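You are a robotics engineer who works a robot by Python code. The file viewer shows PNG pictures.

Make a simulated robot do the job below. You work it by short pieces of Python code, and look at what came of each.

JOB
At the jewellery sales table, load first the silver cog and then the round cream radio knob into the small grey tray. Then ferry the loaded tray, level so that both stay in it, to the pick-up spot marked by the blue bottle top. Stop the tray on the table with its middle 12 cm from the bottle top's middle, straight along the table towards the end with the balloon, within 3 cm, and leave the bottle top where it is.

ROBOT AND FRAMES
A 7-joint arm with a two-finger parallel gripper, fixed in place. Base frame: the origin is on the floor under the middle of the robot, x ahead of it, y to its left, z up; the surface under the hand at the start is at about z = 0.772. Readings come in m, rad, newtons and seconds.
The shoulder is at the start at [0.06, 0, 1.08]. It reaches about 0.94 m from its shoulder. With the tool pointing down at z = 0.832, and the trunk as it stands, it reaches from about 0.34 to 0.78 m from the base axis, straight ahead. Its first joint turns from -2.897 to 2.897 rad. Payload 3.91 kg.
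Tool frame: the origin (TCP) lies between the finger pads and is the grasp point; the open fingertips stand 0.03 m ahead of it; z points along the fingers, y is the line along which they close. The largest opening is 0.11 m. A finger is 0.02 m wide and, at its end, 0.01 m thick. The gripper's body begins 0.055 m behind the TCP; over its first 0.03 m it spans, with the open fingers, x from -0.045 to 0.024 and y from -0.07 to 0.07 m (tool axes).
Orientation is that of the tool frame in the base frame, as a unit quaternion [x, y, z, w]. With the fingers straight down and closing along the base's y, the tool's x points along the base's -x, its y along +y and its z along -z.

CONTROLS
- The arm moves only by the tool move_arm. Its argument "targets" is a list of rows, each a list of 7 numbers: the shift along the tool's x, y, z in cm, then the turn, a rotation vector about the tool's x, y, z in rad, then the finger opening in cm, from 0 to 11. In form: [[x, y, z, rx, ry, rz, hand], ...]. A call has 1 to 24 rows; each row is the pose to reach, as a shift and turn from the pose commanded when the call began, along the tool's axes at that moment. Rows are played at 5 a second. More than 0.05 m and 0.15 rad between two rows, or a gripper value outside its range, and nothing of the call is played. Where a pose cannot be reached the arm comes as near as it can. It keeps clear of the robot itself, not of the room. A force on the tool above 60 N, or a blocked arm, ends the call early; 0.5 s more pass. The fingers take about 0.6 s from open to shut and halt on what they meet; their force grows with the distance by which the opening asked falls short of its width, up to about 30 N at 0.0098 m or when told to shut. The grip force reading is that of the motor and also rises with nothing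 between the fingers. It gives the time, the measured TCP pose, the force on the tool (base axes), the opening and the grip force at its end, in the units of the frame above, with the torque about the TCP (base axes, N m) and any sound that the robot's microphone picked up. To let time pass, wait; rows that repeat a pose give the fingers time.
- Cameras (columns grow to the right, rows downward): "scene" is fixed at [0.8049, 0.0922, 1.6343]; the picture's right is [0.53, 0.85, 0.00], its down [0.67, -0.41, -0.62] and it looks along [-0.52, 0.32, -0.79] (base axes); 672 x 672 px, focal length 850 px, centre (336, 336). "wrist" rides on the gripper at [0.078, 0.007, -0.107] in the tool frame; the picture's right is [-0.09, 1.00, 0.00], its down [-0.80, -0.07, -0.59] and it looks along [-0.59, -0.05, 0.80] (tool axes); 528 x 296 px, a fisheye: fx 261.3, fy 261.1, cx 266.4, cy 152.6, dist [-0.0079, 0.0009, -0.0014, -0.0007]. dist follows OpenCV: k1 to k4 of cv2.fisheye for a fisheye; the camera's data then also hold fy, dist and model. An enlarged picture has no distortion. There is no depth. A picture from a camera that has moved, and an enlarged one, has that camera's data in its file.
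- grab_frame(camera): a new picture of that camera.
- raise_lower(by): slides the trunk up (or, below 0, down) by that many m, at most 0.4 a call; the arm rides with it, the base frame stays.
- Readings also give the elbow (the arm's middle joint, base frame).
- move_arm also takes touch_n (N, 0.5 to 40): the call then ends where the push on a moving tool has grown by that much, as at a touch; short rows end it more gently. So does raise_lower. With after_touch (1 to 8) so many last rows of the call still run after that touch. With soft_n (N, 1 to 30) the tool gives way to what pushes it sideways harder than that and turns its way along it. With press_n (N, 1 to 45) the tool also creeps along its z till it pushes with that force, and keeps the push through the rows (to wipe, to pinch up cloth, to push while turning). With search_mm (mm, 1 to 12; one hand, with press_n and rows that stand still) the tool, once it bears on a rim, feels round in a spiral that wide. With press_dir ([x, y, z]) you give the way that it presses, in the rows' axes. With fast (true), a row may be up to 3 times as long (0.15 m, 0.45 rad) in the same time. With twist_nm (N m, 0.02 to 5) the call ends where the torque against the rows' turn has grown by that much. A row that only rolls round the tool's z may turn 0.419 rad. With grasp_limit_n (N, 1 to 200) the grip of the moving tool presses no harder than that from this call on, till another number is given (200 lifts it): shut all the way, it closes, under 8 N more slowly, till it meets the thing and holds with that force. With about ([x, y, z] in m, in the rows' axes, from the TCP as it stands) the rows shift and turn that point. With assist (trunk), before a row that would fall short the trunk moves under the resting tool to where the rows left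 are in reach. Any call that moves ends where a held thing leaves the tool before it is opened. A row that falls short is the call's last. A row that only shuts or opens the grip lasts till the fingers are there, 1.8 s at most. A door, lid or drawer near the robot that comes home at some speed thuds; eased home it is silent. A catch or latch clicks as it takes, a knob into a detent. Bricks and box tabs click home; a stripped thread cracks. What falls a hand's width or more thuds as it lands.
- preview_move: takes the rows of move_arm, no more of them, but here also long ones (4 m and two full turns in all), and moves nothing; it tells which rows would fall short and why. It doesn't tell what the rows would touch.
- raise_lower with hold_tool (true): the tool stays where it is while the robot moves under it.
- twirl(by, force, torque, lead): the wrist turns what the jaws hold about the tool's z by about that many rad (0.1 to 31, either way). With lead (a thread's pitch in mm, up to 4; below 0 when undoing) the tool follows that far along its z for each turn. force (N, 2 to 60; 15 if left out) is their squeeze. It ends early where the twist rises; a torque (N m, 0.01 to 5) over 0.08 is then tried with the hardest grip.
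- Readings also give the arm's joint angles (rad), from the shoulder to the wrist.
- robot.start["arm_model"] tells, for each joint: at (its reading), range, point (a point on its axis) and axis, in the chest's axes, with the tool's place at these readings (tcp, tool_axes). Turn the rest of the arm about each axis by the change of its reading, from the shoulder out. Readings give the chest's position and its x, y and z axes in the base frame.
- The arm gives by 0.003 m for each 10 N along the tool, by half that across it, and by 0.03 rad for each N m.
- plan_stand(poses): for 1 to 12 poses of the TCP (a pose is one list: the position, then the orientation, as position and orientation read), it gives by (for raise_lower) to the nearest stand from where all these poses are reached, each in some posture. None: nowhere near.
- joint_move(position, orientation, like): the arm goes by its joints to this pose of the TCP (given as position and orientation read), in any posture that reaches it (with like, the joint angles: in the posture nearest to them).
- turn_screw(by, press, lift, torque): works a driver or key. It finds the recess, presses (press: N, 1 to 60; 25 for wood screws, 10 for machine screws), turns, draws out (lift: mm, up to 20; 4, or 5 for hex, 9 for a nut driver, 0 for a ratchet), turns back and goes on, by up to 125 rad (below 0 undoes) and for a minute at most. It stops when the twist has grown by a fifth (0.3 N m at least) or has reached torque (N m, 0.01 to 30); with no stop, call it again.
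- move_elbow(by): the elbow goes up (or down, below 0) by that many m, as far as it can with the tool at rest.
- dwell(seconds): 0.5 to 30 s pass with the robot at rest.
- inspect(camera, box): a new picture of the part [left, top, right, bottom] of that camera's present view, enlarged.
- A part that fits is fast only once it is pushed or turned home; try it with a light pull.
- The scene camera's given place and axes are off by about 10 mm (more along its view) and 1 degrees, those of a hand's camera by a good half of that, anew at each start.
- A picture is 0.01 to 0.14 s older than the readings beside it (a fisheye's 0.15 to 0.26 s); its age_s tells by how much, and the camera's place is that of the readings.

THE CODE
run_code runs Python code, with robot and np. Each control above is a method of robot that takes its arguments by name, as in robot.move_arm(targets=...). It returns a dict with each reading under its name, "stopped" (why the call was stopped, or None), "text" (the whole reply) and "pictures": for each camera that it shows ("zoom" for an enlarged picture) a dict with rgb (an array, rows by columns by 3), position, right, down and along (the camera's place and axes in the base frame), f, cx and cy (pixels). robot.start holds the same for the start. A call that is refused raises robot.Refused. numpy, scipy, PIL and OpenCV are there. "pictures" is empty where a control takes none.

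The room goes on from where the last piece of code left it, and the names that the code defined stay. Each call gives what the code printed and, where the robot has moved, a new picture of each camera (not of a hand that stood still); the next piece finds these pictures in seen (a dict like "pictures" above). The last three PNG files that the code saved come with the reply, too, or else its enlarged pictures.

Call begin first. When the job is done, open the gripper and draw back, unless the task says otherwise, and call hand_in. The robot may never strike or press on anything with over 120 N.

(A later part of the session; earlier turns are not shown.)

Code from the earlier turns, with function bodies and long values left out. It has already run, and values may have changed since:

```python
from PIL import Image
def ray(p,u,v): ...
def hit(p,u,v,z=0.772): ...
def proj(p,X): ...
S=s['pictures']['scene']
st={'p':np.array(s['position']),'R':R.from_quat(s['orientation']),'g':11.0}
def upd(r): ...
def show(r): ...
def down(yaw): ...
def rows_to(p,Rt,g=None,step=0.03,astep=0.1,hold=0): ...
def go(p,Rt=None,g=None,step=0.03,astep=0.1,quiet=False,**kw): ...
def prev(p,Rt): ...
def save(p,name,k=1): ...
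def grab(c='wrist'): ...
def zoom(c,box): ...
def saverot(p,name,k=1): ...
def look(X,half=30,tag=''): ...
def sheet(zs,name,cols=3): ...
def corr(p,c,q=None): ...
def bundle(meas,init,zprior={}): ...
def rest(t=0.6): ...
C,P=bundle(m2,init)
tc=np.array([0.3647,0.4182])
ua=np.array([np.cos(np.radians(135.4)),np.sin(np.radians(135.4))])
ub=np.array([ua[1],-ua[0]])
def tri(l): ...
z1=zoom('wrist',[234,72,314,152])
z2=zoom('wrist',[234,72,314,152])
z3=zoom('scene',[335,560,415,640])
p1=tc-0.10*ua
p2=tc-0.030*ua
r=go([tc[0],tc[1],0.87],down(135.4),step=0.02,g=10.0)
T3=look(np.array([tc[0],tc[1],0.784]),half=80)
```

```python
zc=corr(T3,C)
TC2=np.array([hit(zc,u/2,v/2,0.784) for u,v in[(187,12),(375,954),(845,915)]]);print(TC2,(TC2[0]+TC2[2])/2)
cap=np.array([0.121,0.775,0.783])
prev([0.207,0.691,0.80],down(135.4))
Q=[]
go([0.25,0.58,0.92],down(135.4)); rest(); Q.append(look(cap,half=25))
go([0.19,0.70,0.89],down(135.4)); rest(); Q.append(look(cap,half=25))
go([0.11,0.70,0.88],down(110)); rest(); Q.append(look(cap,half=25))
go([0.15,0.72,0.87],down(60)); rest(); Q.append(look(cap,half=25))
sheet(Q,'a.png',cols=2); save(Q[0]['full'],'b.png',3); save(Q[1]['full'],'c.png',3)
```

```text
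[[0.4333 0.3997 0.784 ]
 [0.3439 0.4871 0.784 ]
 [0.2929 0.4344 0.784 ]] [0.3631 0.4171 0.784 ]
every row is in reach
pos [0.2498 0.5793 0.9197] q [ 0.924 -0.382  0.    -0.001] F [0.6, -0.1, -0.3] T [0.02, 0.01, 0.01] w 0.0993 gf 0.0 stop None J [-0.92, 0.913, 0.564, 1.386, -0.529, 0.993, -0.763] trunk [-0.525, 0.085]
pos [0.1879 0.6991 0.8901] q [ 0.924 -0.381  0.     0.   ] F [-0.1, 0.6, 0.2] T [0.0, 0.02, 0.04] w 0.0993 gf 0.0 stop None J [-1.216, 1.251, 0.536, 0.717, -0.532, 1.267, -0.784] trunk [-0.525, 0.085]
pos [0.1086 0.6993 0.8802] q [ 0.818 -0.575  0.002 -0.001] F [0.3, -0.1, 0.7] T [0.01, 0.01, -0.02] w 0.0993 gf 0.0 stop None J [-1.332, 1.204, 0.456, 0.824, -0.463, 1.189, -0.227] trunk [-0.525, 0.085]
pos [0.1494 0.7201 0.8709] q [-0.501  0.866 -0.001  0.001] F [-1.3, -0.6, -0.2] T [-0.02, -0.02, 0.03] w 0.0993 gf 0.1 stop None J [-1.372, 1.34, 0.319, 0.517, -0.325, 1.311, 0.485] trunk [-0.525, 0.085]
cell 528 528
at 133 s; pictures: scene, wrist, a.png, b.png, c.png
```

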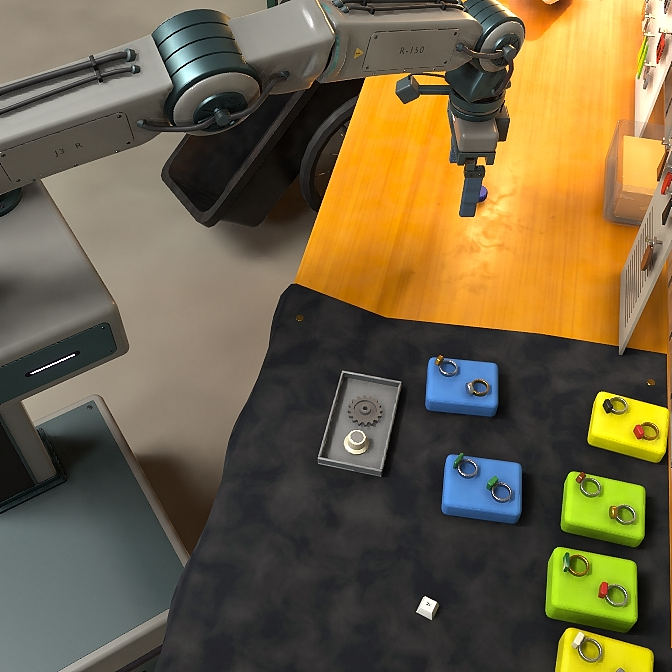

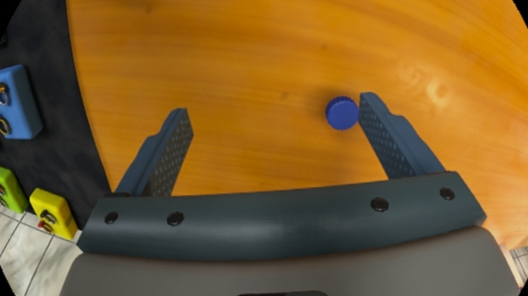

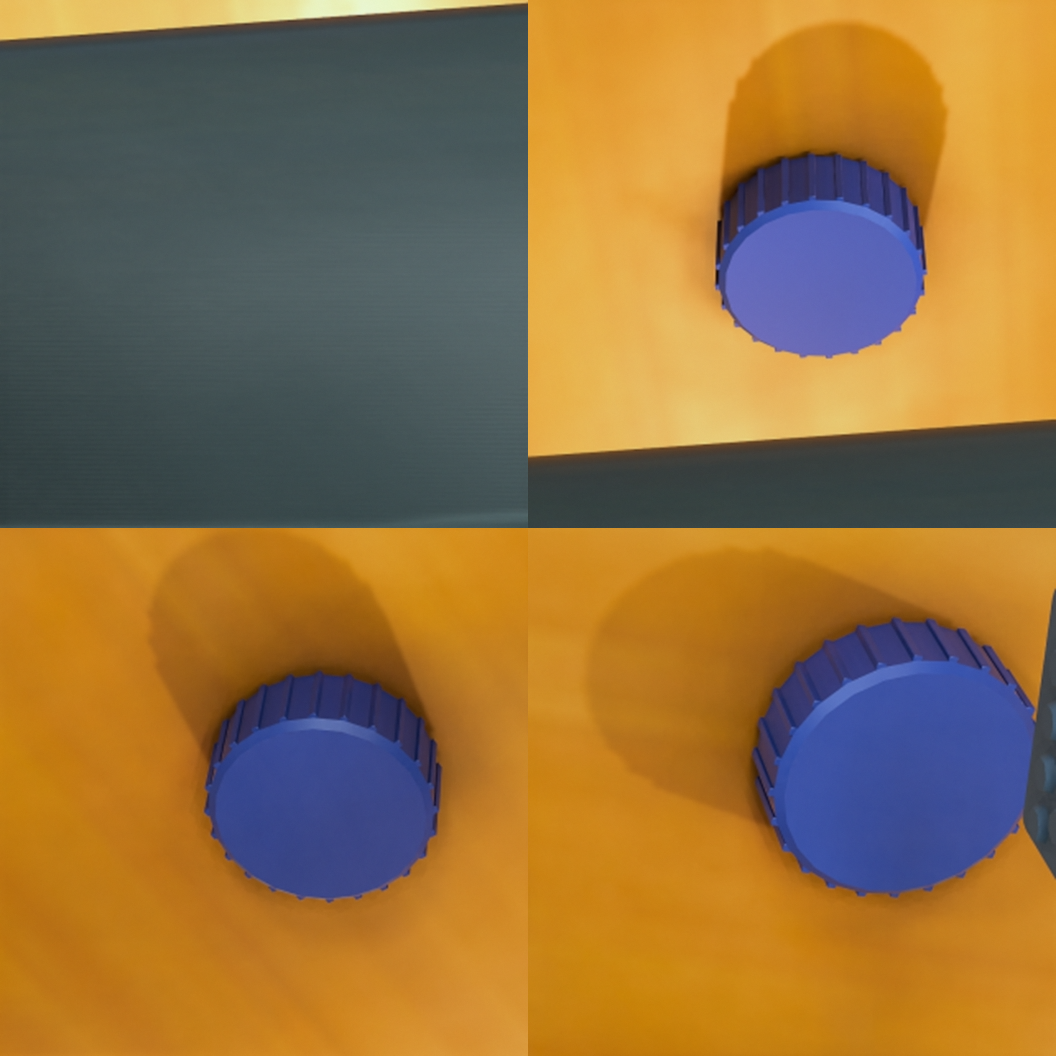

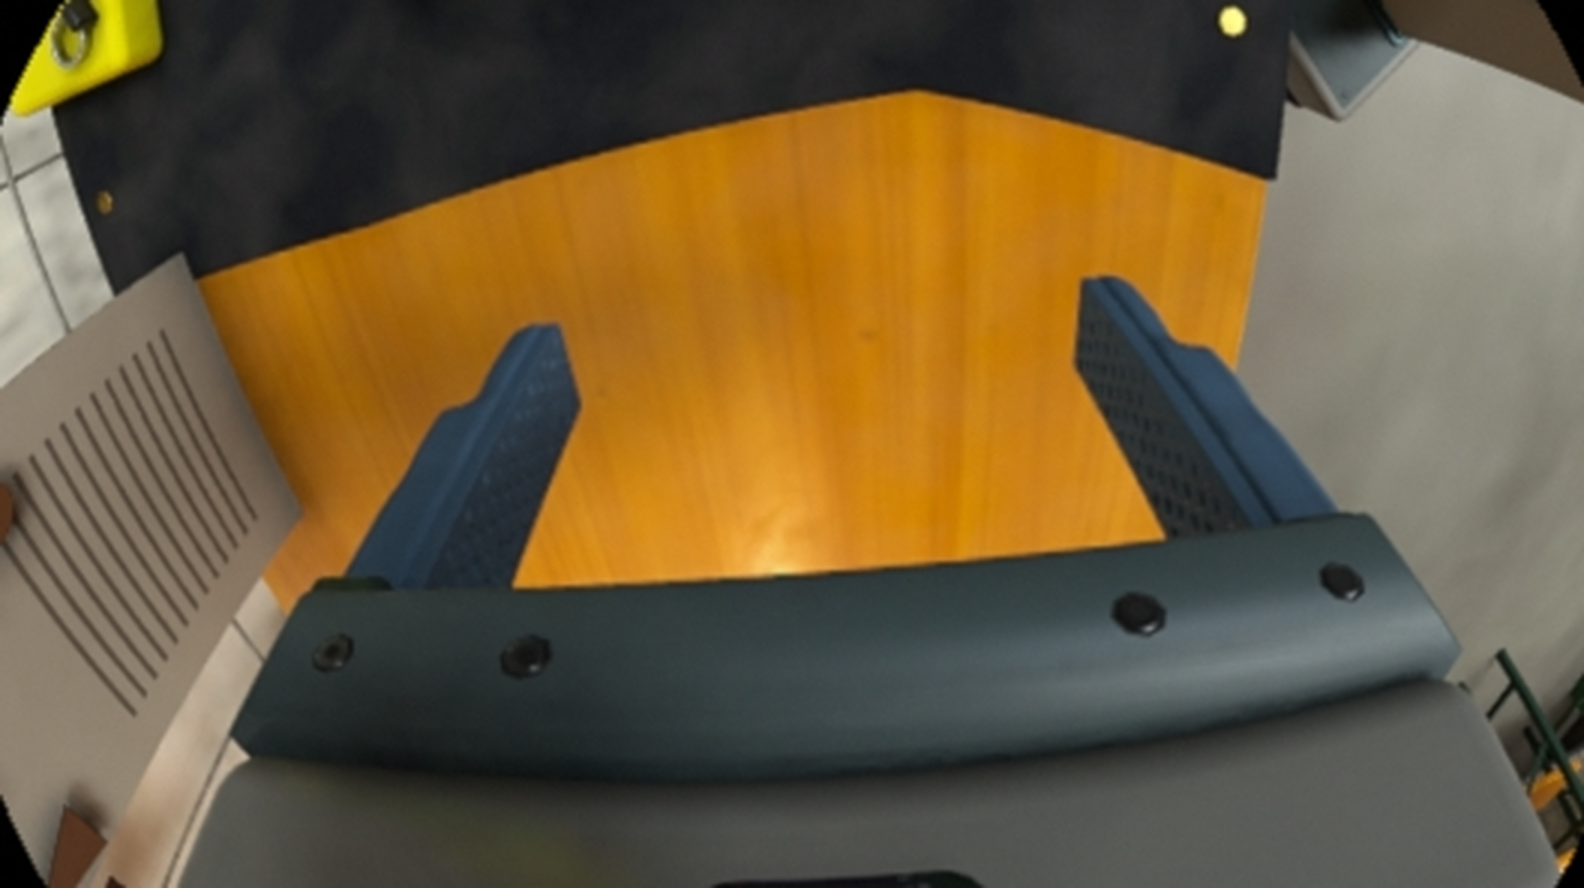

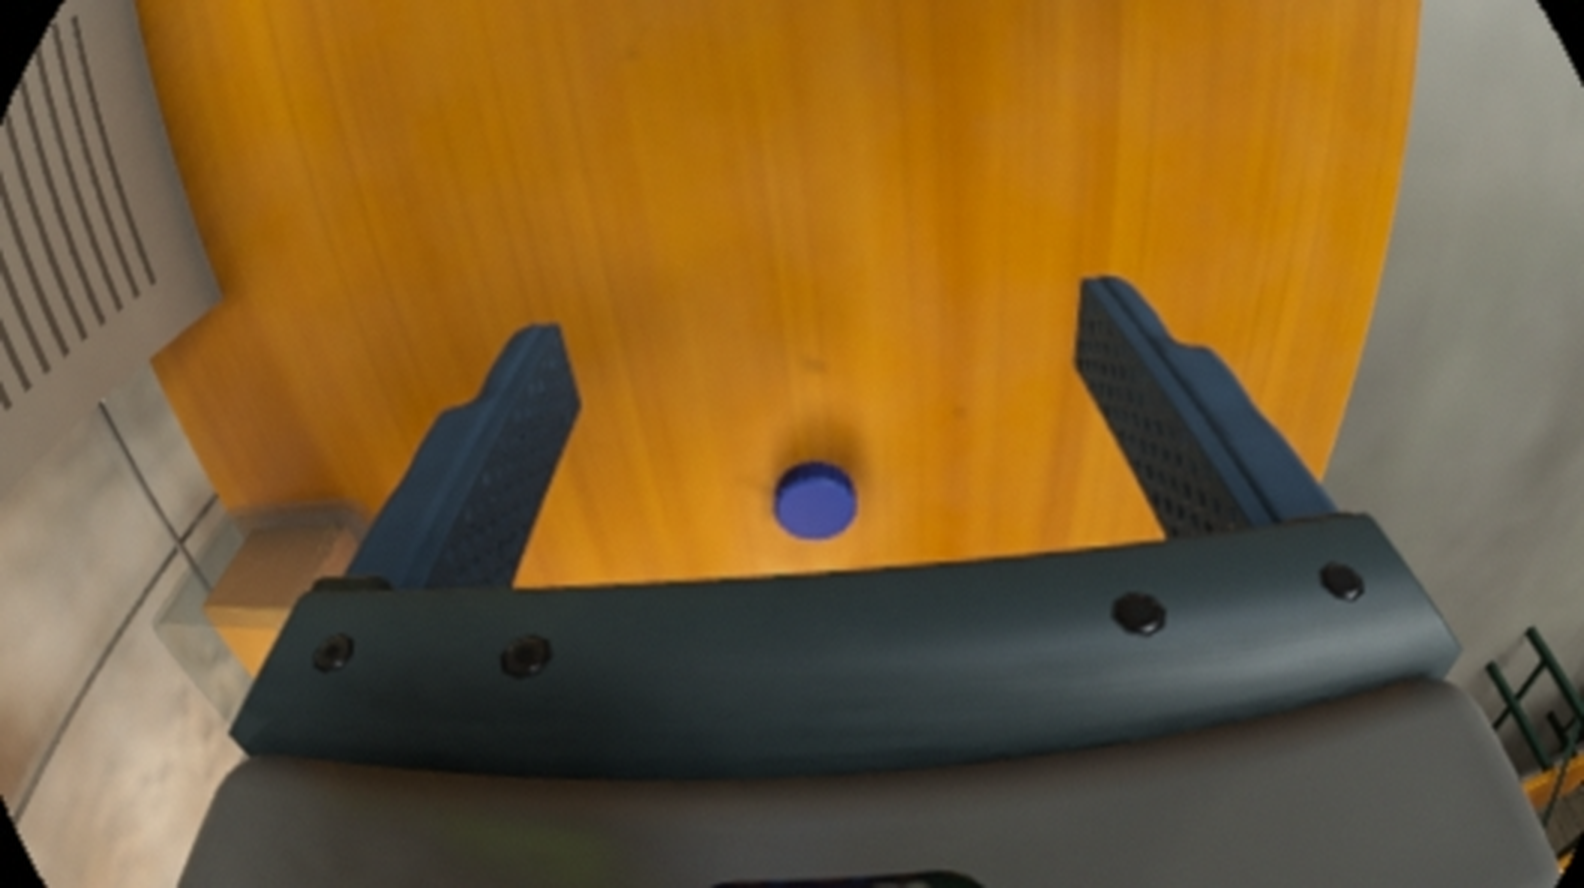

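```python
cp=tri([(Q[1],(820.5-528,282)),(Q[2],(323,812-528)),(Q[3],(912-528,781-528))]);print('cap',cp)
for z_,uv in [(Q[1],(820.5-528,282)),(Q[2],(323,812-528)),(Q[3],(912-528,781-528))]: print(hit(corr(z_,C),*uv,0.783))
E=np.array([hit(corr(Q[0]['full'],C),u/3-.33,v/3-.33,0.770) for u,v in[(1267,183),(1238,365)]]+[hit(corr(Q[1]['full'],C),u/3-.33,v/3-.33,0.770) for u,v in[(1421,5),(1385,260),(1324,478)]]);print(E)
d=np.linalg.svd(E[:,:2]-E[:,:2].mean(0))[2][0]; d*=np.sign(d[1]); print(d,np.degrees(np.arctan2(d[1],d[0])))
CE=np.array([hit(corr(Q[0]['full'],C),u/3,v/3,0.771) for u,v in[(917,90),(700,128),(450,200)]]);print('cloth edge',CE)
goal=cp[:2]-0.12*ua; print('goal',goal,(CE[:,:2]-goal)@ua)
tc=np.array([0.3639,0.4176])
go([0.20,0.62,0.90],down(100)); 
go([tc[0],tc[1],0.87],down(135.4)); r=rest(); upd(r)
go([tc[0],tc[1],0.828],down(135.4),step=0.01,g=9.4); r=rest(); upd(r)
save(grab(),'a.png',3)
```

```text
cap [0.1165 0.7825 0.7817]
[0.1175 0.7809 0.783 ]
[0.1165 0.7821 0.783 ]
[0.1165 0.7818 0.783 ]
[[ 0.1269  0.4651  0.77  ]
 [ 0.0702  0.5192  0.77  ]
 [ 0.0946  0.5009  0.77  ]
 [ 0.0263  0.5676  0.77  ]
 [-0.0462  0.6376  0.77  ]]
[-0.7091  0.7051] 135.16353313080035
cloth edge [[0.2418 0.5365 0.771 ]
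 [0.2861 0.5908 0.771 ]
 [0.3434 0.6638 0.771 ]]
goal [0.2019 0.6982] [-0.1419 -0.1354 -0.1249]
pos [0.1973 0.617  0.9002] q [ 0.766 -0.643  0.    -0.003] F [0.0, -0.1, -0.3] T [-0.01, -0.04, 0.0] w 0.0993 gf 0.1 stop None J [-1.082, 0.974, 0.482, 1.274, -0.476, 1.0, -0.108] trunk [-0.525, 0.085]
pos [0.3635 0.4192 0.8694] q [ 0.926 -0.378  0.001 -0.002] F [-0.6, 0.7, 0.2] T [0.01, 0.03, -0.01] w 0.0993 gf 0.2 stop None J [-0.513, 0.82, 0.59, 1.792, -0.656, 0.73, -0.908] trunk [-0.525, 0.085]
pos [0.3614 0.4175 0.8275] q [ 0.925 -0.379  0.     0.004] F [0.7, 0.6, 0.9] T [0.0, 0.01, -0.03] w 0.0946 gf 0.0 stop None J [-0.55, 0.895, 0.536, 1.782, -0.7, 0.672, -0.874] trunk [-0.525, 0.085]
at 139 s; pictures: scene, wrist, a.png
```

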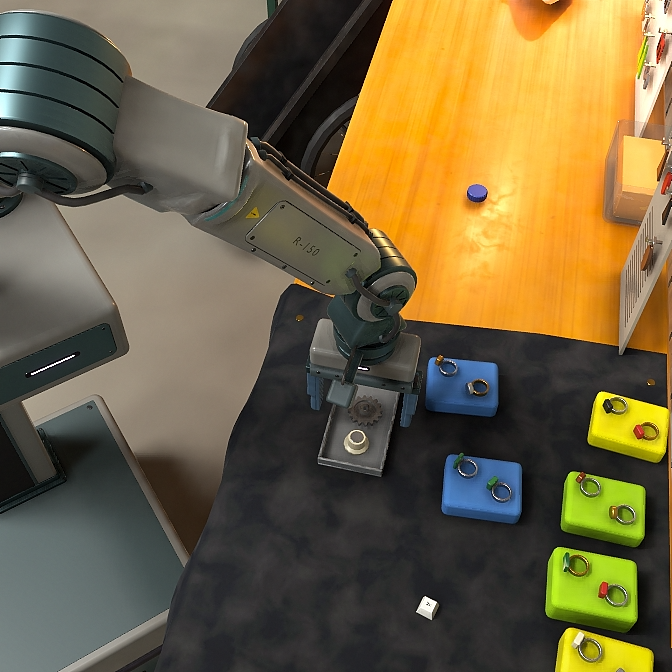

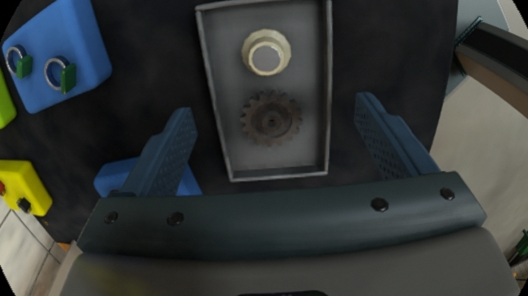

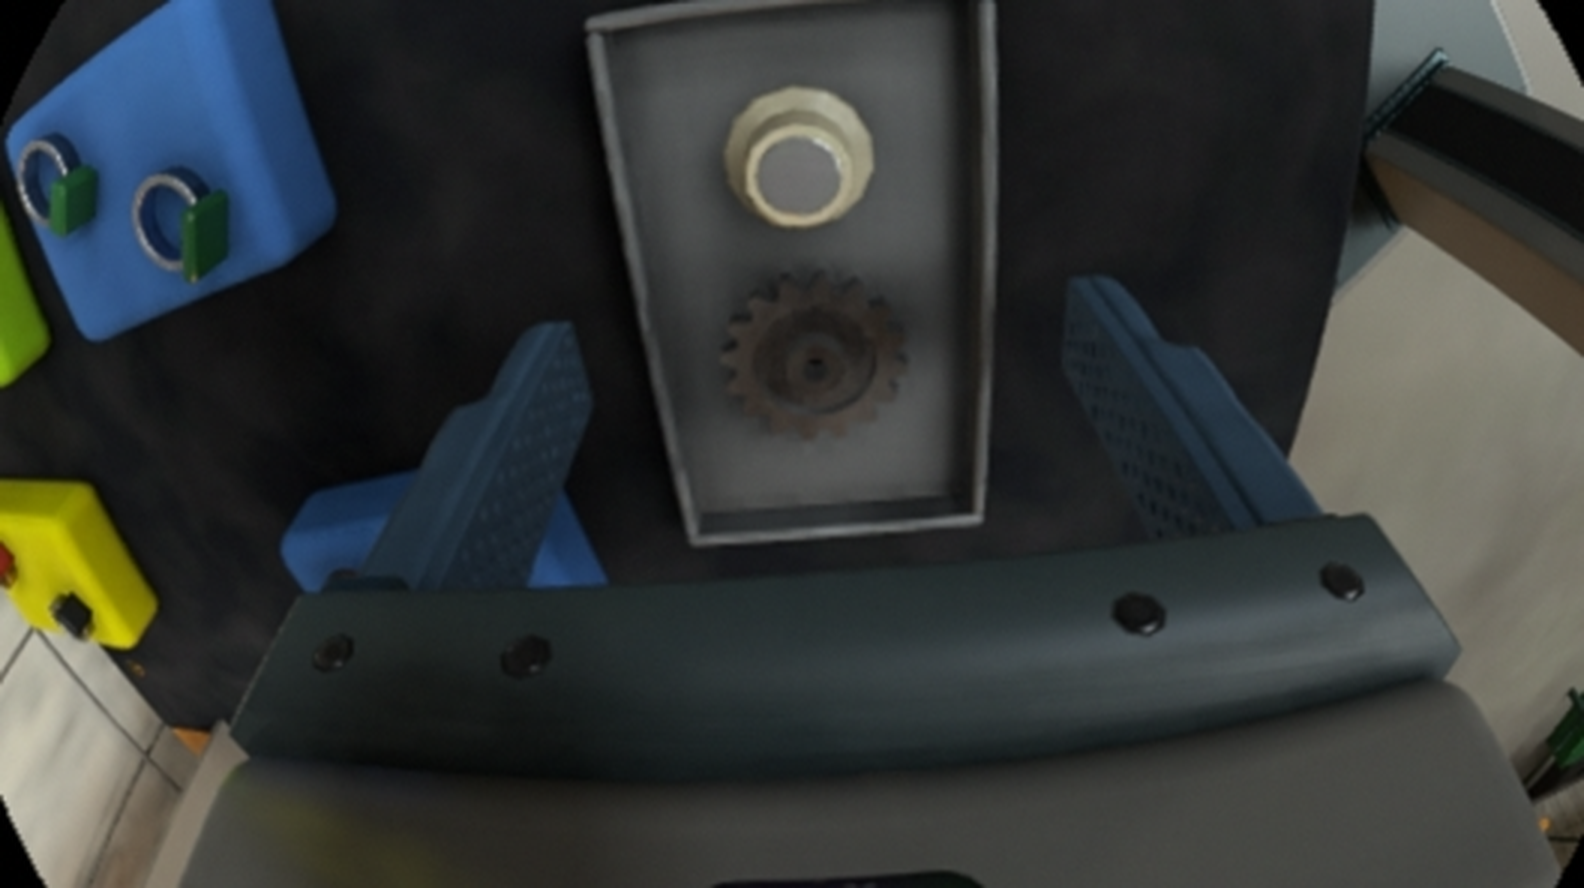

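```python
r=go([tc[0],tc[1],0.810],down(135.4),step=0.004,touch_n=3); r=rest(); upd(r)
r=go([tc[0],tc[1],0.7995],down(135.4),step=0.0015,touch_n=2.5,quiet=True); show(r)
if r['force'][2]>2: r=robot.move_arm(targets=[[0,0,-0.04,0,0,0,9.4]]); show(r)
save(grab(),'b.png',2)
r=robot.move_arm(targets=[[0,0,0,0,0,0,8.0]]*2); show(r)
r=robot.move_arm(targets=[[0,0,0,0,0,0,0.0]]*3,grasp_limit_n=25); show(r); upd(r); st['g']=0.0
zt=r['position'][2]
r=go(st['p']+[0,0,0.007],step=0.002); r=rest(0.6); show(r)
G1=zoom('wrist',[170,0,370,200]); r=rest(3); show(r); G2=zoom('wrist',[170,0,370,200])
sheet([G1,G2],'a.png')
```

```text
pos [0.3651 0.4162 0.8113] q [ 0.925 -0.379  0.001 -0.001] F [0.6, 0.1, 0.1] T [0.01, 0.0, 0.0] w 0.0946 gf 0.1 stop None J [-0.562, 0.925, 0.511, 1.777, -0.723, 0.635, -0.862] trunk [-0.525, 0.085]
!! clock: 143.8
position: [0.3642, 0.4187, 0.8013]
orientation: [0.925, -0.381, -0.003, 0.0]
force: [0.2, -0.3, 0.3]
torque: [0.03, -0.07, -0.03]
grip_width: 0.0946
grasp_force: 0.1
joint angles: [-0.571, 0.946, 0.503, 1.766, -0.726, 0.623, -0.853]
elbow: [0.3272, 0.1936, 1.2747]
joints allow a turn about the tool's z of: [5.236, -2.443]
trunk travel left (down, up): [-0.524, 0.086]
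chest position: [0.0004, 0.0008, 1.0779]
chest axes: [[1.0, 0.0, 0.0], [0.0, 1.0, -0.0002], [0.0, 0.0002, 1.0]]
stopped in row 9: the force on the tool changed by as much as was asked; the commanded pose now lies on the row's line, as far along as the tool got
pos [0.3642 0.4187 0.8013] q [ 0.925 -0.381 -0.003  0.   ] F [0.2, -0.3, 0.3] T [0.03, -0.07, -0.03] w 0.0946 gf 0.1 stop stopped in row 9: the force on the tool changed by as much as was asked; the commanded pose now lies on the row's line, as far along as the tool got J [-0.571, 0.946, 0.503, 1.766, -0.726, 0.623, -0.853] trunk [-0.524, 0.086]
pos [0.3637 0.4179 0.8025] q [ 0.925 -0.381 -0.002  0.   ] F [0.0, -0.3, 0.3] T [-0.03, -0.03, -0.04] w 0.0795 gf 0.0 stop None J [-0.571, 0.944, 0.501, 1.77, -0.728, 0.621, -0.853] trunk [-0.524, 0.086]
pos [0.3636 0.418  0.8025] q [ 0.925 -0.381 -0.002  0.   ] F [0.4, -0.1, 0.7] T [0.0, -0.01, -0.02] w 0.0745 gf 23.9 stop None J [-0.571, 0.944, 0.501, 1.77, -0.728, 0.621, -0.852] trunk [-0.524, 0.086]
pos [0.3643 0.4173 0.8093] q [ 0.925 -0.381 -0.002  0.   ] F [-0.4, -0.2, -0.5] T [0.01, 0.02, 0.01] w 0.0745 gf 23.6 stop None J [-0.564, 0.93, 0.51, 1.773, -0.719, 0.632, -0.859] trunk [-0.524, 0.086]
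pos [0.3641 0.4173 0.8093] q [ 0.925 -0.381 -0.002  0.   ] F [-0.2, 0.1, -1.5] T [0.05, -0.01, 0.02] w 0.0745 gf 24.8 stop None J [-0.564, 0.93, 0.51, 1.775, -0.719, 0.632, -0.859] trunk [-0.524, 0.086]
pos [0.364  0.4173 0.8092] q [ 0.925 -0.381 -0.002  0.   ] F [-0.4, 0.3, -0.7] T [-0.02, -0.01, 0.0] w 0.0745 gf 24.8 stop None J [-0.564, 0.93, 0.51, 1.773, -0.719, 0.632, -0.857] trunk [-0.524, 0.086]
cell 528 528
at 151 s; pictures: scene, wrist, b.png, a.png
```

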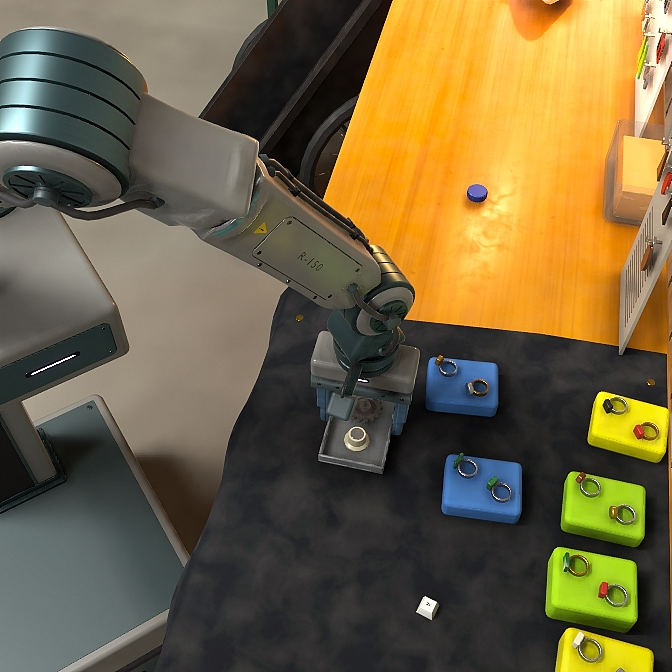

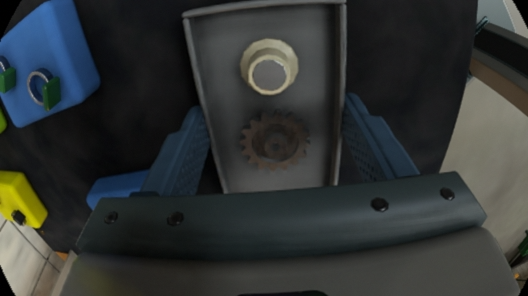

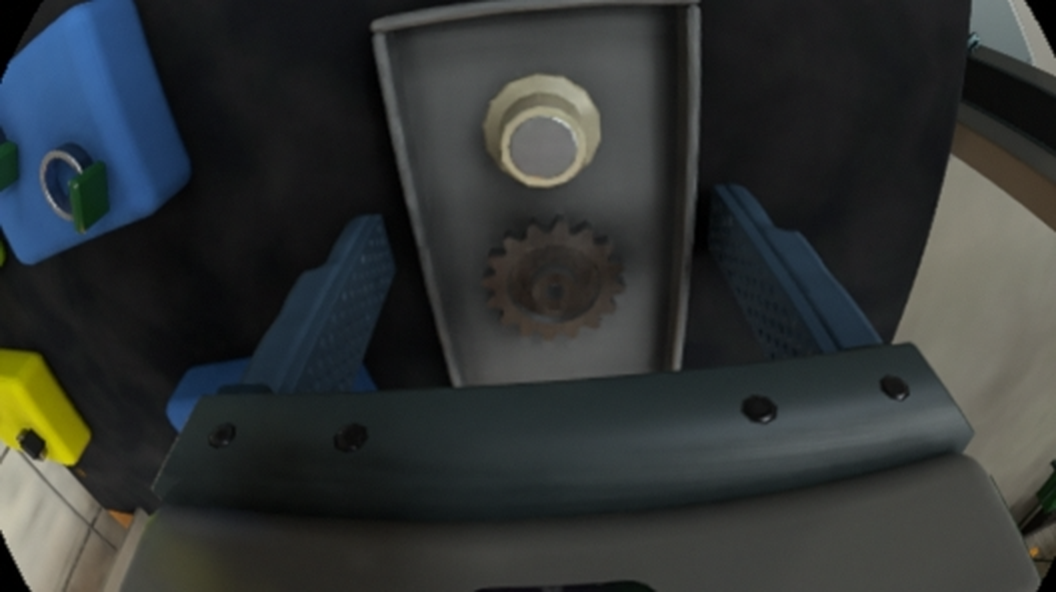

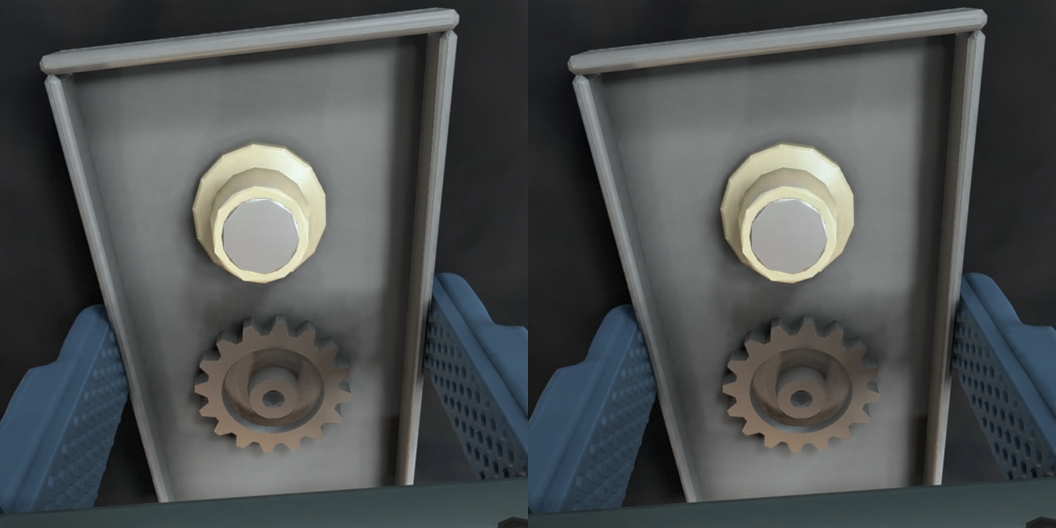

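```python
upd(st['last'])
zc_=zt+0.02
r=go([st['p'][0],st['p'][1],zc_],down(135.2),step=0.003); assert not r['stopped']
w1=tc+0.185*ua-0.003*ub
r=go([w1[0],w1[1],zc_],down(135.2),step=0.008); assert not r['stopped']
r=rest(); show(r)
G3=zoom('wrist',[170,0,370,200]); sheet([G2,G3],'a.png')
```

```text
pos [0.3643 0.4191 0.8222] q [ 0.925 -0.381 -0.002  0.   ] F [-0.8, 0.0, -2.4] T [0.03, 0.0, 0.01] w 0.0745 gf 24.9 stop None J [-0.553, 0.906, 0.529, 1.777, -0.703, 0.656, -0.869] trunk [-0.524, 0.086]
pos [0.2292 0.5456 0.8221] q [ 0.925 -0.381 -0.002  0.   ] F [-0.6, -0.5, -0.7] T [0.05, -0.01, 0.02] w 0.0745 gf 24.3 stop None J [-0.916, 0.998, 0.534, 1.559, -0.658, 0.77, -0.628] trunk [-0.524, 0.086]
pos [0.2296 0.5457 0.8223] q [ 0.925 -0.381 -0.002  0.   ] F [0.2, -0.2, -1.2] T [-0.03, 0.0, 0.01] w 0.0745 gf 24.5 stop None J [-0.916, 0.997, 0.534, 1.559, -0.656, 0.771, -0.628] trunk [-0.524, 0.086]
cell 528 528
at 158 s; pictures: scene, wrist, a.png
```

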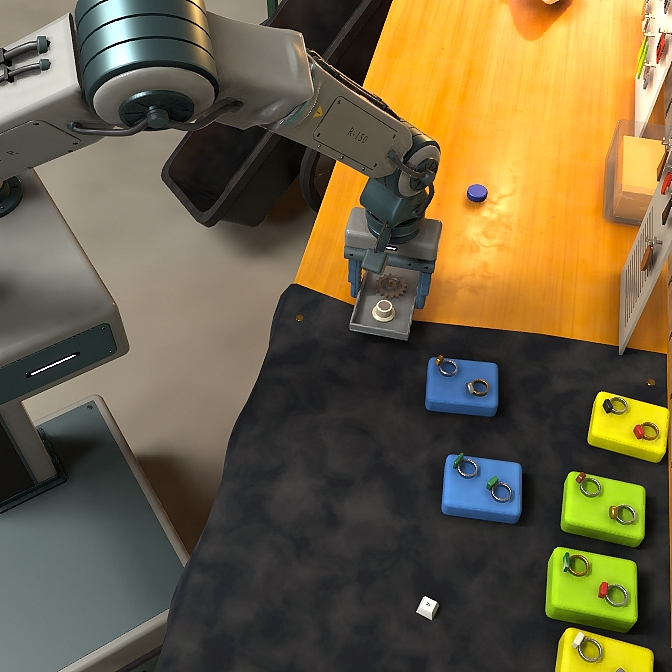

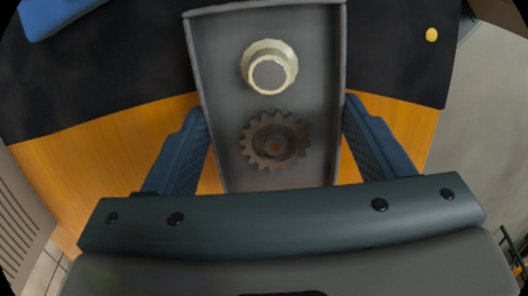

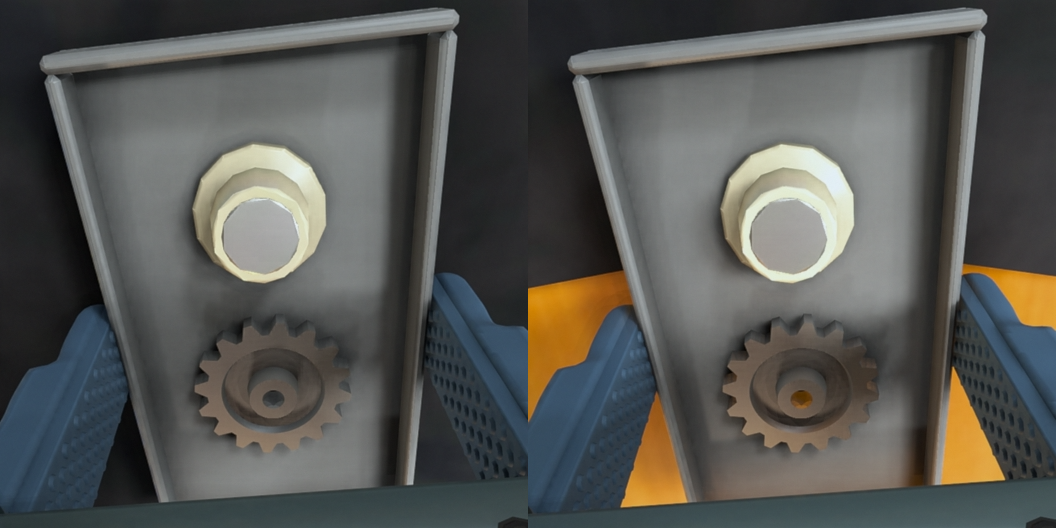

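```python
ua2=np.array([-0.7095,0.7047]); goal=np.array([0.1168,0.7818])-0.12*ua2; print(goal)
r=go([goal[0],goal[1],zc_],down(135.2),step=0.008); assert not r['stopped']
r=rest(); upd(r)
r=go([goal[0],goal[1],zt+0.007],down(135.2),step=0.003,touch_n=3); assert not r['stopped']
r=go([goal[0],goal[1],zt-0.008],down(135.2),step=0.0012,touch_n=2.5,quiet=True)
r=rest(); show(r)
G4=zoom('wrist',[170,0,370,200]); sheet([G2,G4],'a.png')
```

```text
[0.2019 0.6972]
pos [0.2008 0.6973 0.8224] q [ 0.925 -0.38  -0.001 -0.001] F [-0.4, -0.2, -1.7] T [-0.02, -0.02, -0.01] w 0.0745 gf 23.9 stop None J [-1.197, 1.361, 0.562, 0.686, -0.593, 1.197, -0.792] trunk [-0.524, 0.086]
pos [0.2024 0.6972 0.8102] q [ 0.924 -0.381 -0.001 -0.001] F [-0.2, 0.9, -1.7] T [0.04, 0.02, 0.0] w 0.0745 gf 24.4 stop None J [-1.201, 1.388, 0.559, 0.667, -0.595, 1.189, -0.799] trunk [-0.524, 0.086]
!! clock: 166.7
position: [0.204, 0.6972, 0.7995]
orientation: [0.924, -0.381, -0.001, -0.001]
force: [0.1, 0.0, -0.7]
torque: [0.05, -0.02, -0.02]
grip_width: 0.0745
grasp_force: 24.9
joint angles: [-1.204, 1.408, 0.555, 0.649, -0.595, 1.182, -0.805]
elbow: [0.1765, 0.36, 1.1047]
joints allow a turn about the tool's z of: [4.014, -2.269]
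trunk travel left (down, up): [-0.524, 0.086]
chest position: [0.0004, 0.001, 1.0779]
chest axes: [[1.0, 0.0, 0.0], [0.0, 1.0, -0.0004], [0.0, 0.0004, 1.0]]
stopped in row 11: the force on the tool changed by as much as was asked; the commanded pose now lies on the row's line, as far along as the tool got
pos [0.204  0.6973 0.7996] q [ 0.924 -0.381 -0.001 -0.001] F [-0.8, -0.4, -0.8] T [0.0, -0.01, -0.04] w 0.0745 gf 23.9 stop None J [-1.204, 1.408, 0.555, 0.649, -0.595, 1.182, -0.805] trunk [-0.524, 0.086]
cell 528 528
at 167 s; pictures: scene, wrist, a.png
```

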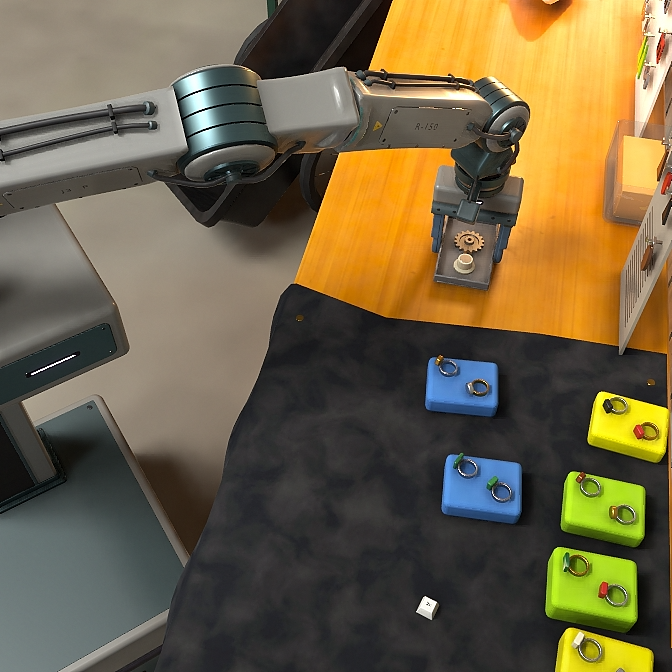

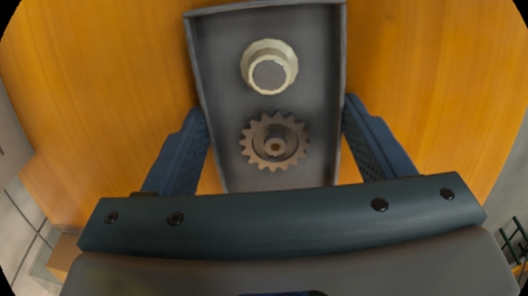

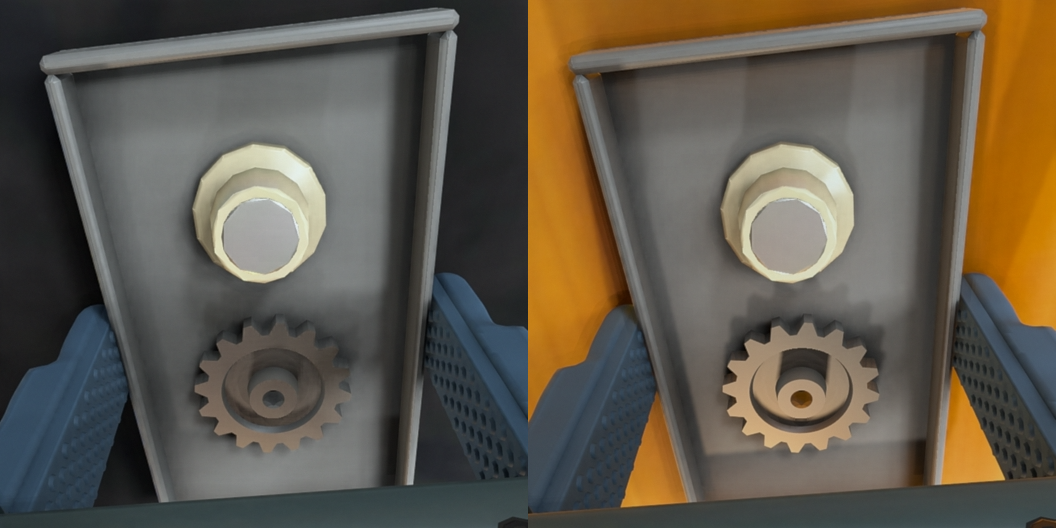

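```python
r=robot.move_arm(targets=[[0,0,0,0,0,0,8.2]]*3+[[0,0,0,0,0,0,9.5]]*3); show(r); upd(r); st['g']=9.5
r=go(st['p']+[0,0,0.03],down(135.2),step=0.006)
r=go([0.175,0.70,0.90],down(135.2),step=0.02,g=11); rest()
F1=grab()
r=go([0.18,0.69,0.93],down(45.2),step=0.02); rest()
F2=zoom('wrist',[150,0,430,200]); save(F2,'a.png',2)
```

```text
pos [0.2043 0.6968 0.7993] q [ 0.924 -0.381 -0.001 -0.001] F [-0.5, 0.1, 1.5] T [-0.03, -0.02, 0.01] w 0.0945 gf 0.0 stop None J [-1.204, 1.407, 0.555, 0.651, -0.595, 1.182, -0.805] trunk [-0.524, 0.086]
pos [0.2021 0.6983 0.8291] q [ 0.925 -0.381  0.003  0.   ] F [-0.3, -0.2, -0.5] T [-0.02, 0.03, 0.0] w 0.0945 gf 0.1 stop None J [-1.203, 1.354, 0.553, 0.674, -0.586, 1.216, -0.798] trunk [-0.524, 0.086]
pos [0.1727 0.6994 0.9011] q [ 0.925 -0.381  0.003  0.   ] F [-0.3, -0.7, 0.4] T [0.0, 0.0, -0.03] w 0.1097 gf 0.1 stop None J [-1.232, 1.239, 0.564, 0.712, -0.56, 1.295, -0.754] trunk [-0.524, 0.086]
pos [0.1767 0.69   0.9318] q [-0.383  0.924 -0.001 -0.001] F [-0.1, 0.3, 0.0] T [-0.01, -0.01, -0.01] w 0.1097 gf 0.1 stop None J [-1.29, 1.127, 0.311, 0.785, -0.295, 1.264, 0.735] trunk [-0.524, 0.086]
at 177 s; pictures: scene, wrist, a.png
```

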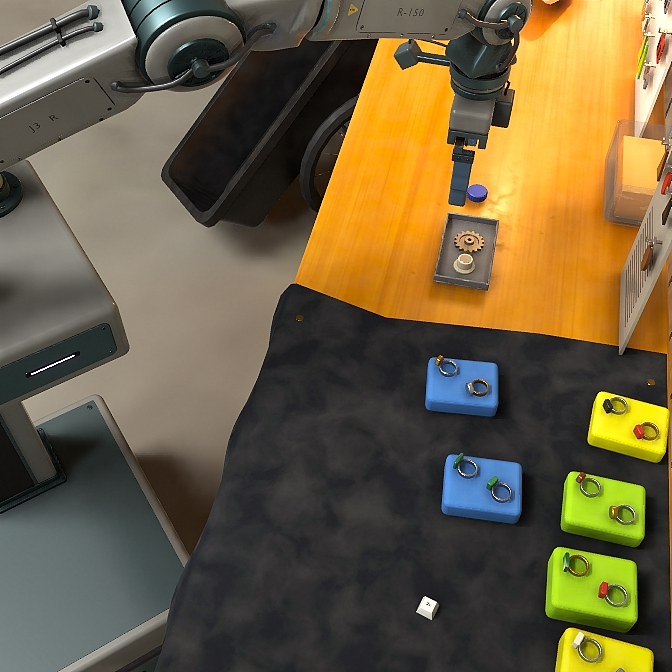

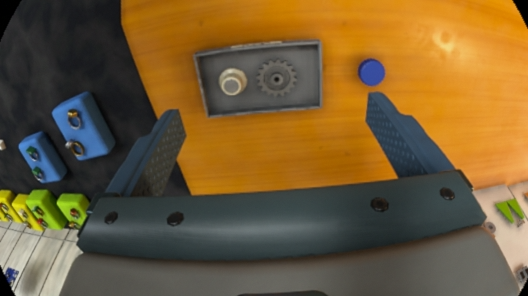

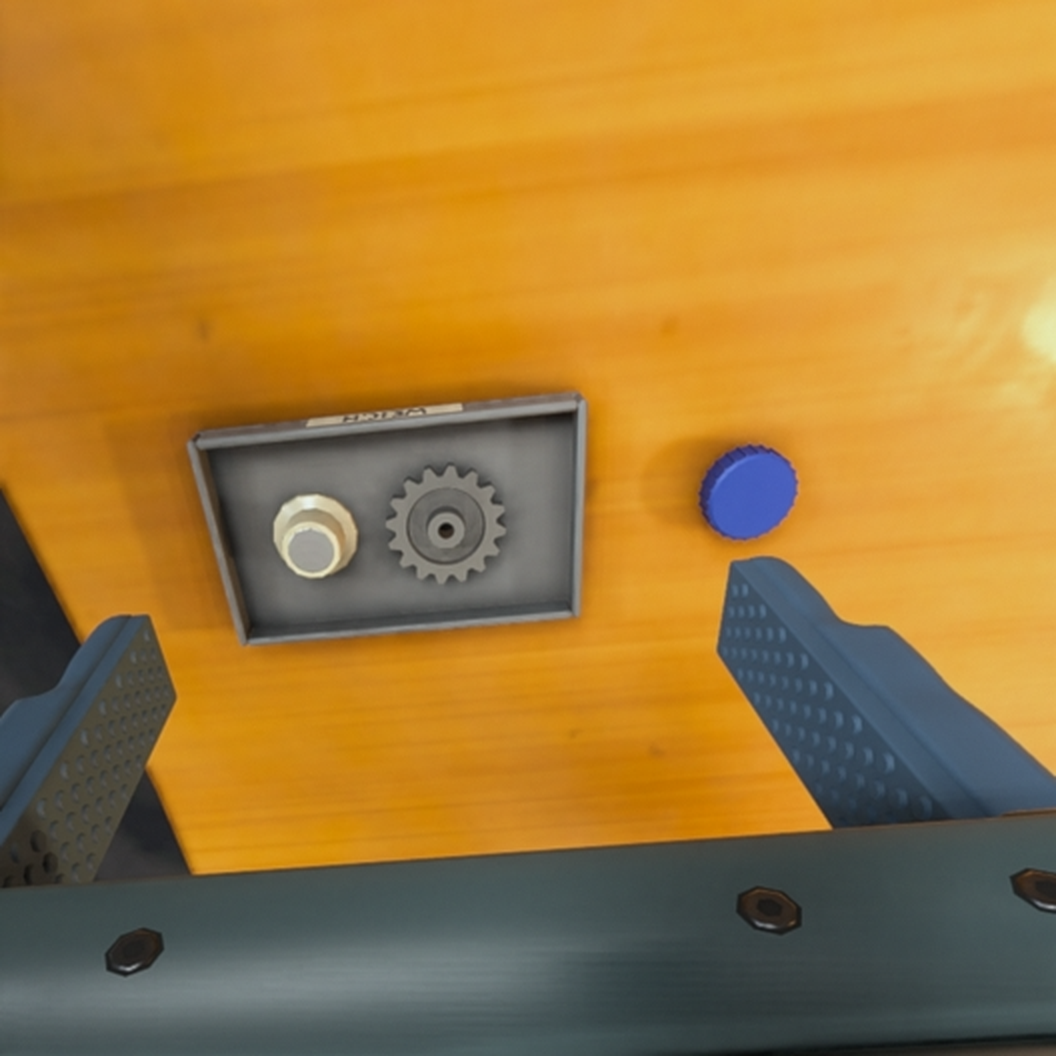

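```python
zc=corr(F2,C)
TF=np.array([hit(zc,u/2,v/2,0.781) for u,v in[(189,443),(586,401),(579,616),(242,644)]]); cF=hit(zc,750/2,497/2,0.781)
d=TF.mean(0)[:2]-cF[:2]; print('tray',TF.mean(0),'cap',cF,'along toward balloon',-d@ua2,'across',d@np.array([ua2[1],-ua2[0]]))
r=go([0.22,0.58,1.0],down(45)); r=go([0.45,0.22,1.02],down(30)); r=go([0.547,0.064,1.0],down(0)); rest()
Sn=grab('scene')
df=np.abs(Sn['rgb'].astype(int)-S['rgb'].astype(int)).max(2)
Image.fromarray(np.hstack([Sn['rgb'],np.dstack([np.clip(df*3,0,255).astype(np.uint8)]*3)])).save('a.png')
save(zoom('scene',[405,170,535,300]),'b.png')
```

```text
tray [0.2024 0.6996 0.781 ] cap [0.1163 0.7818 0.781 ] along toward balloon 0.11902809797376805 across 0.002439672342606655
pos [0.2186 0.5809 1.0021] q [-0.384  0.923 -0.001  0.   ] F [0.2, 0.1, 0.2] T [0.0, 0.0, 0.01] w 0.1097 gf 0.1 stop None J [-1.079, 0.74, 0.375, 1.36, -0.283, 1.094, 0.705] trunk [-0.524, 0.086]
pos [0.4474 0.2193 1.0242] q [-0.258  0.966  0.002 -0.001] F [-0.6, 1.6, -1.0] T [0.0, 0.0, 0.02] w 0.1097 gf 0.0 stop None J [-0.311, 0.326, 0.244, 1.962, -0.099, 0.866, 0.084] trunk [-0.524, 0.086]
pos [0.5464 0.065  1.0049] q [ 0.     1.    -0.002  0.001] F [-0.2, -0.1, -0.4] T [0.0, -0.02, 0.0] w 0.1097 gf 0.1 stop None J [-0.091, 0.445, 0.054, 1.827, -0.035, 0.869, 0.162] trunk [-0.524, 0.086]
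at 184 s; pictures: scene, wrist, a.png, b.png
```

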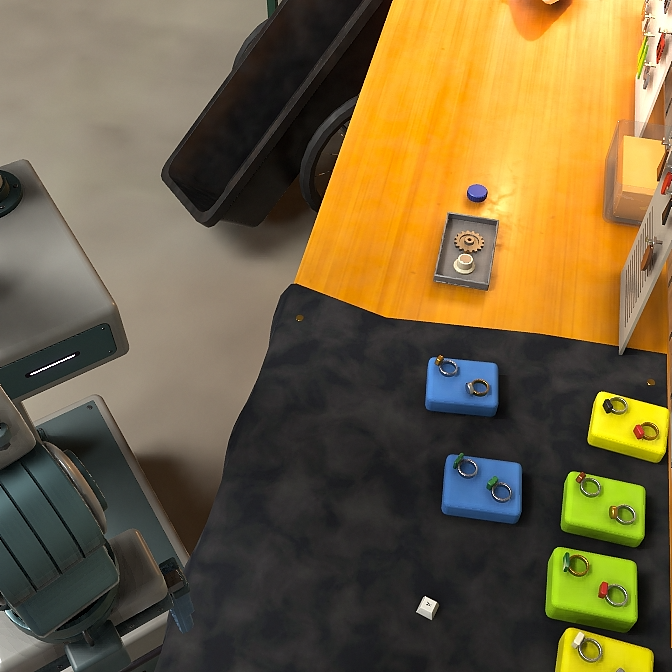

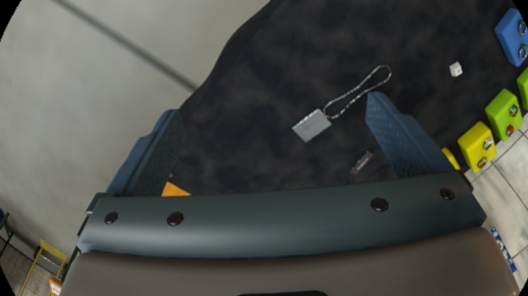

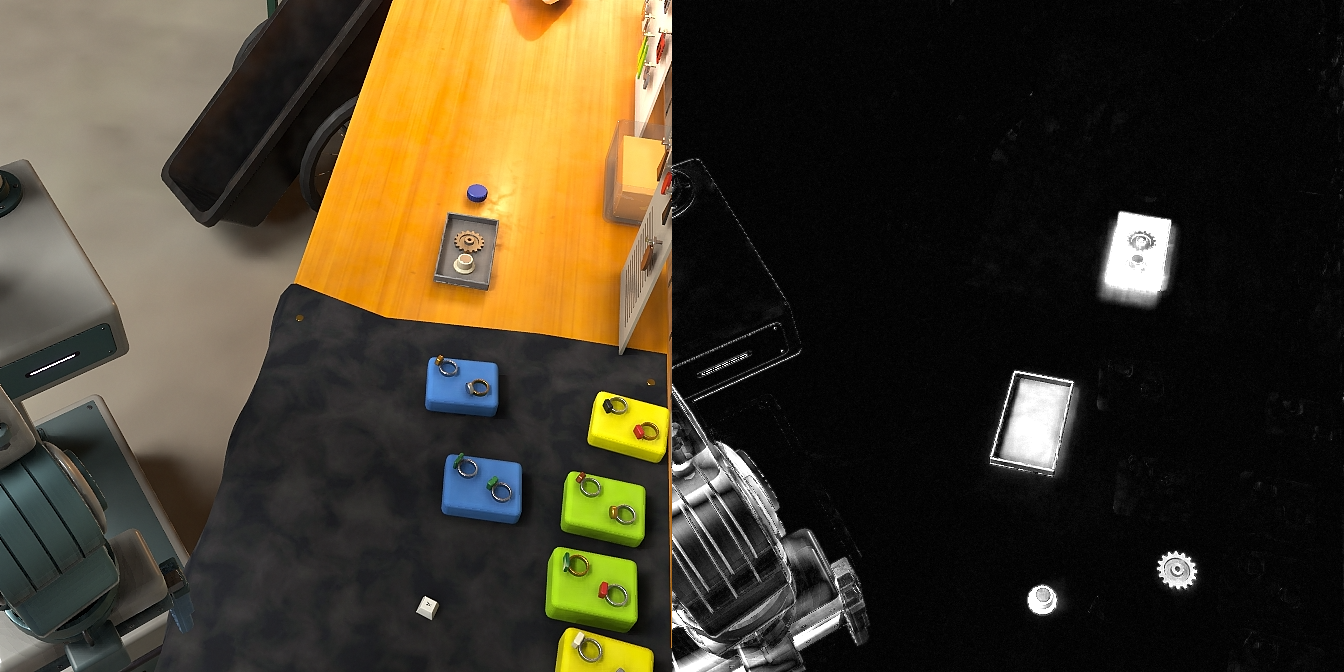

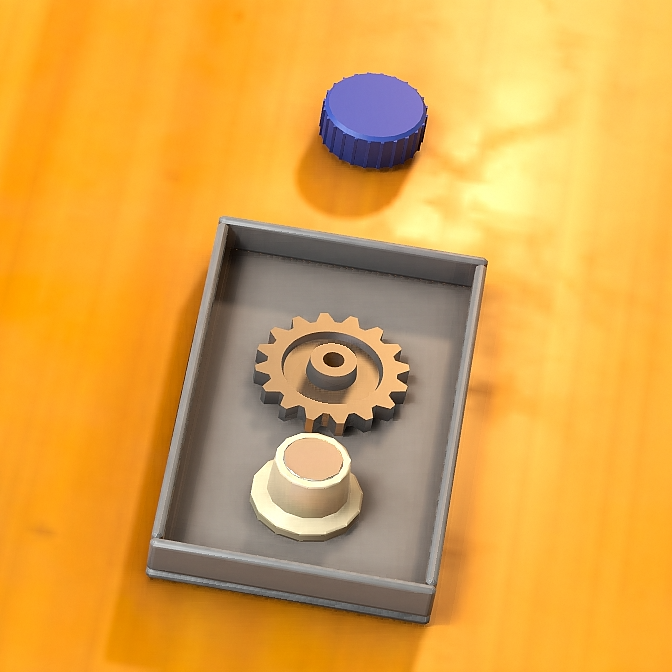

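Request:
hand_in()

```text
Handed in.
```

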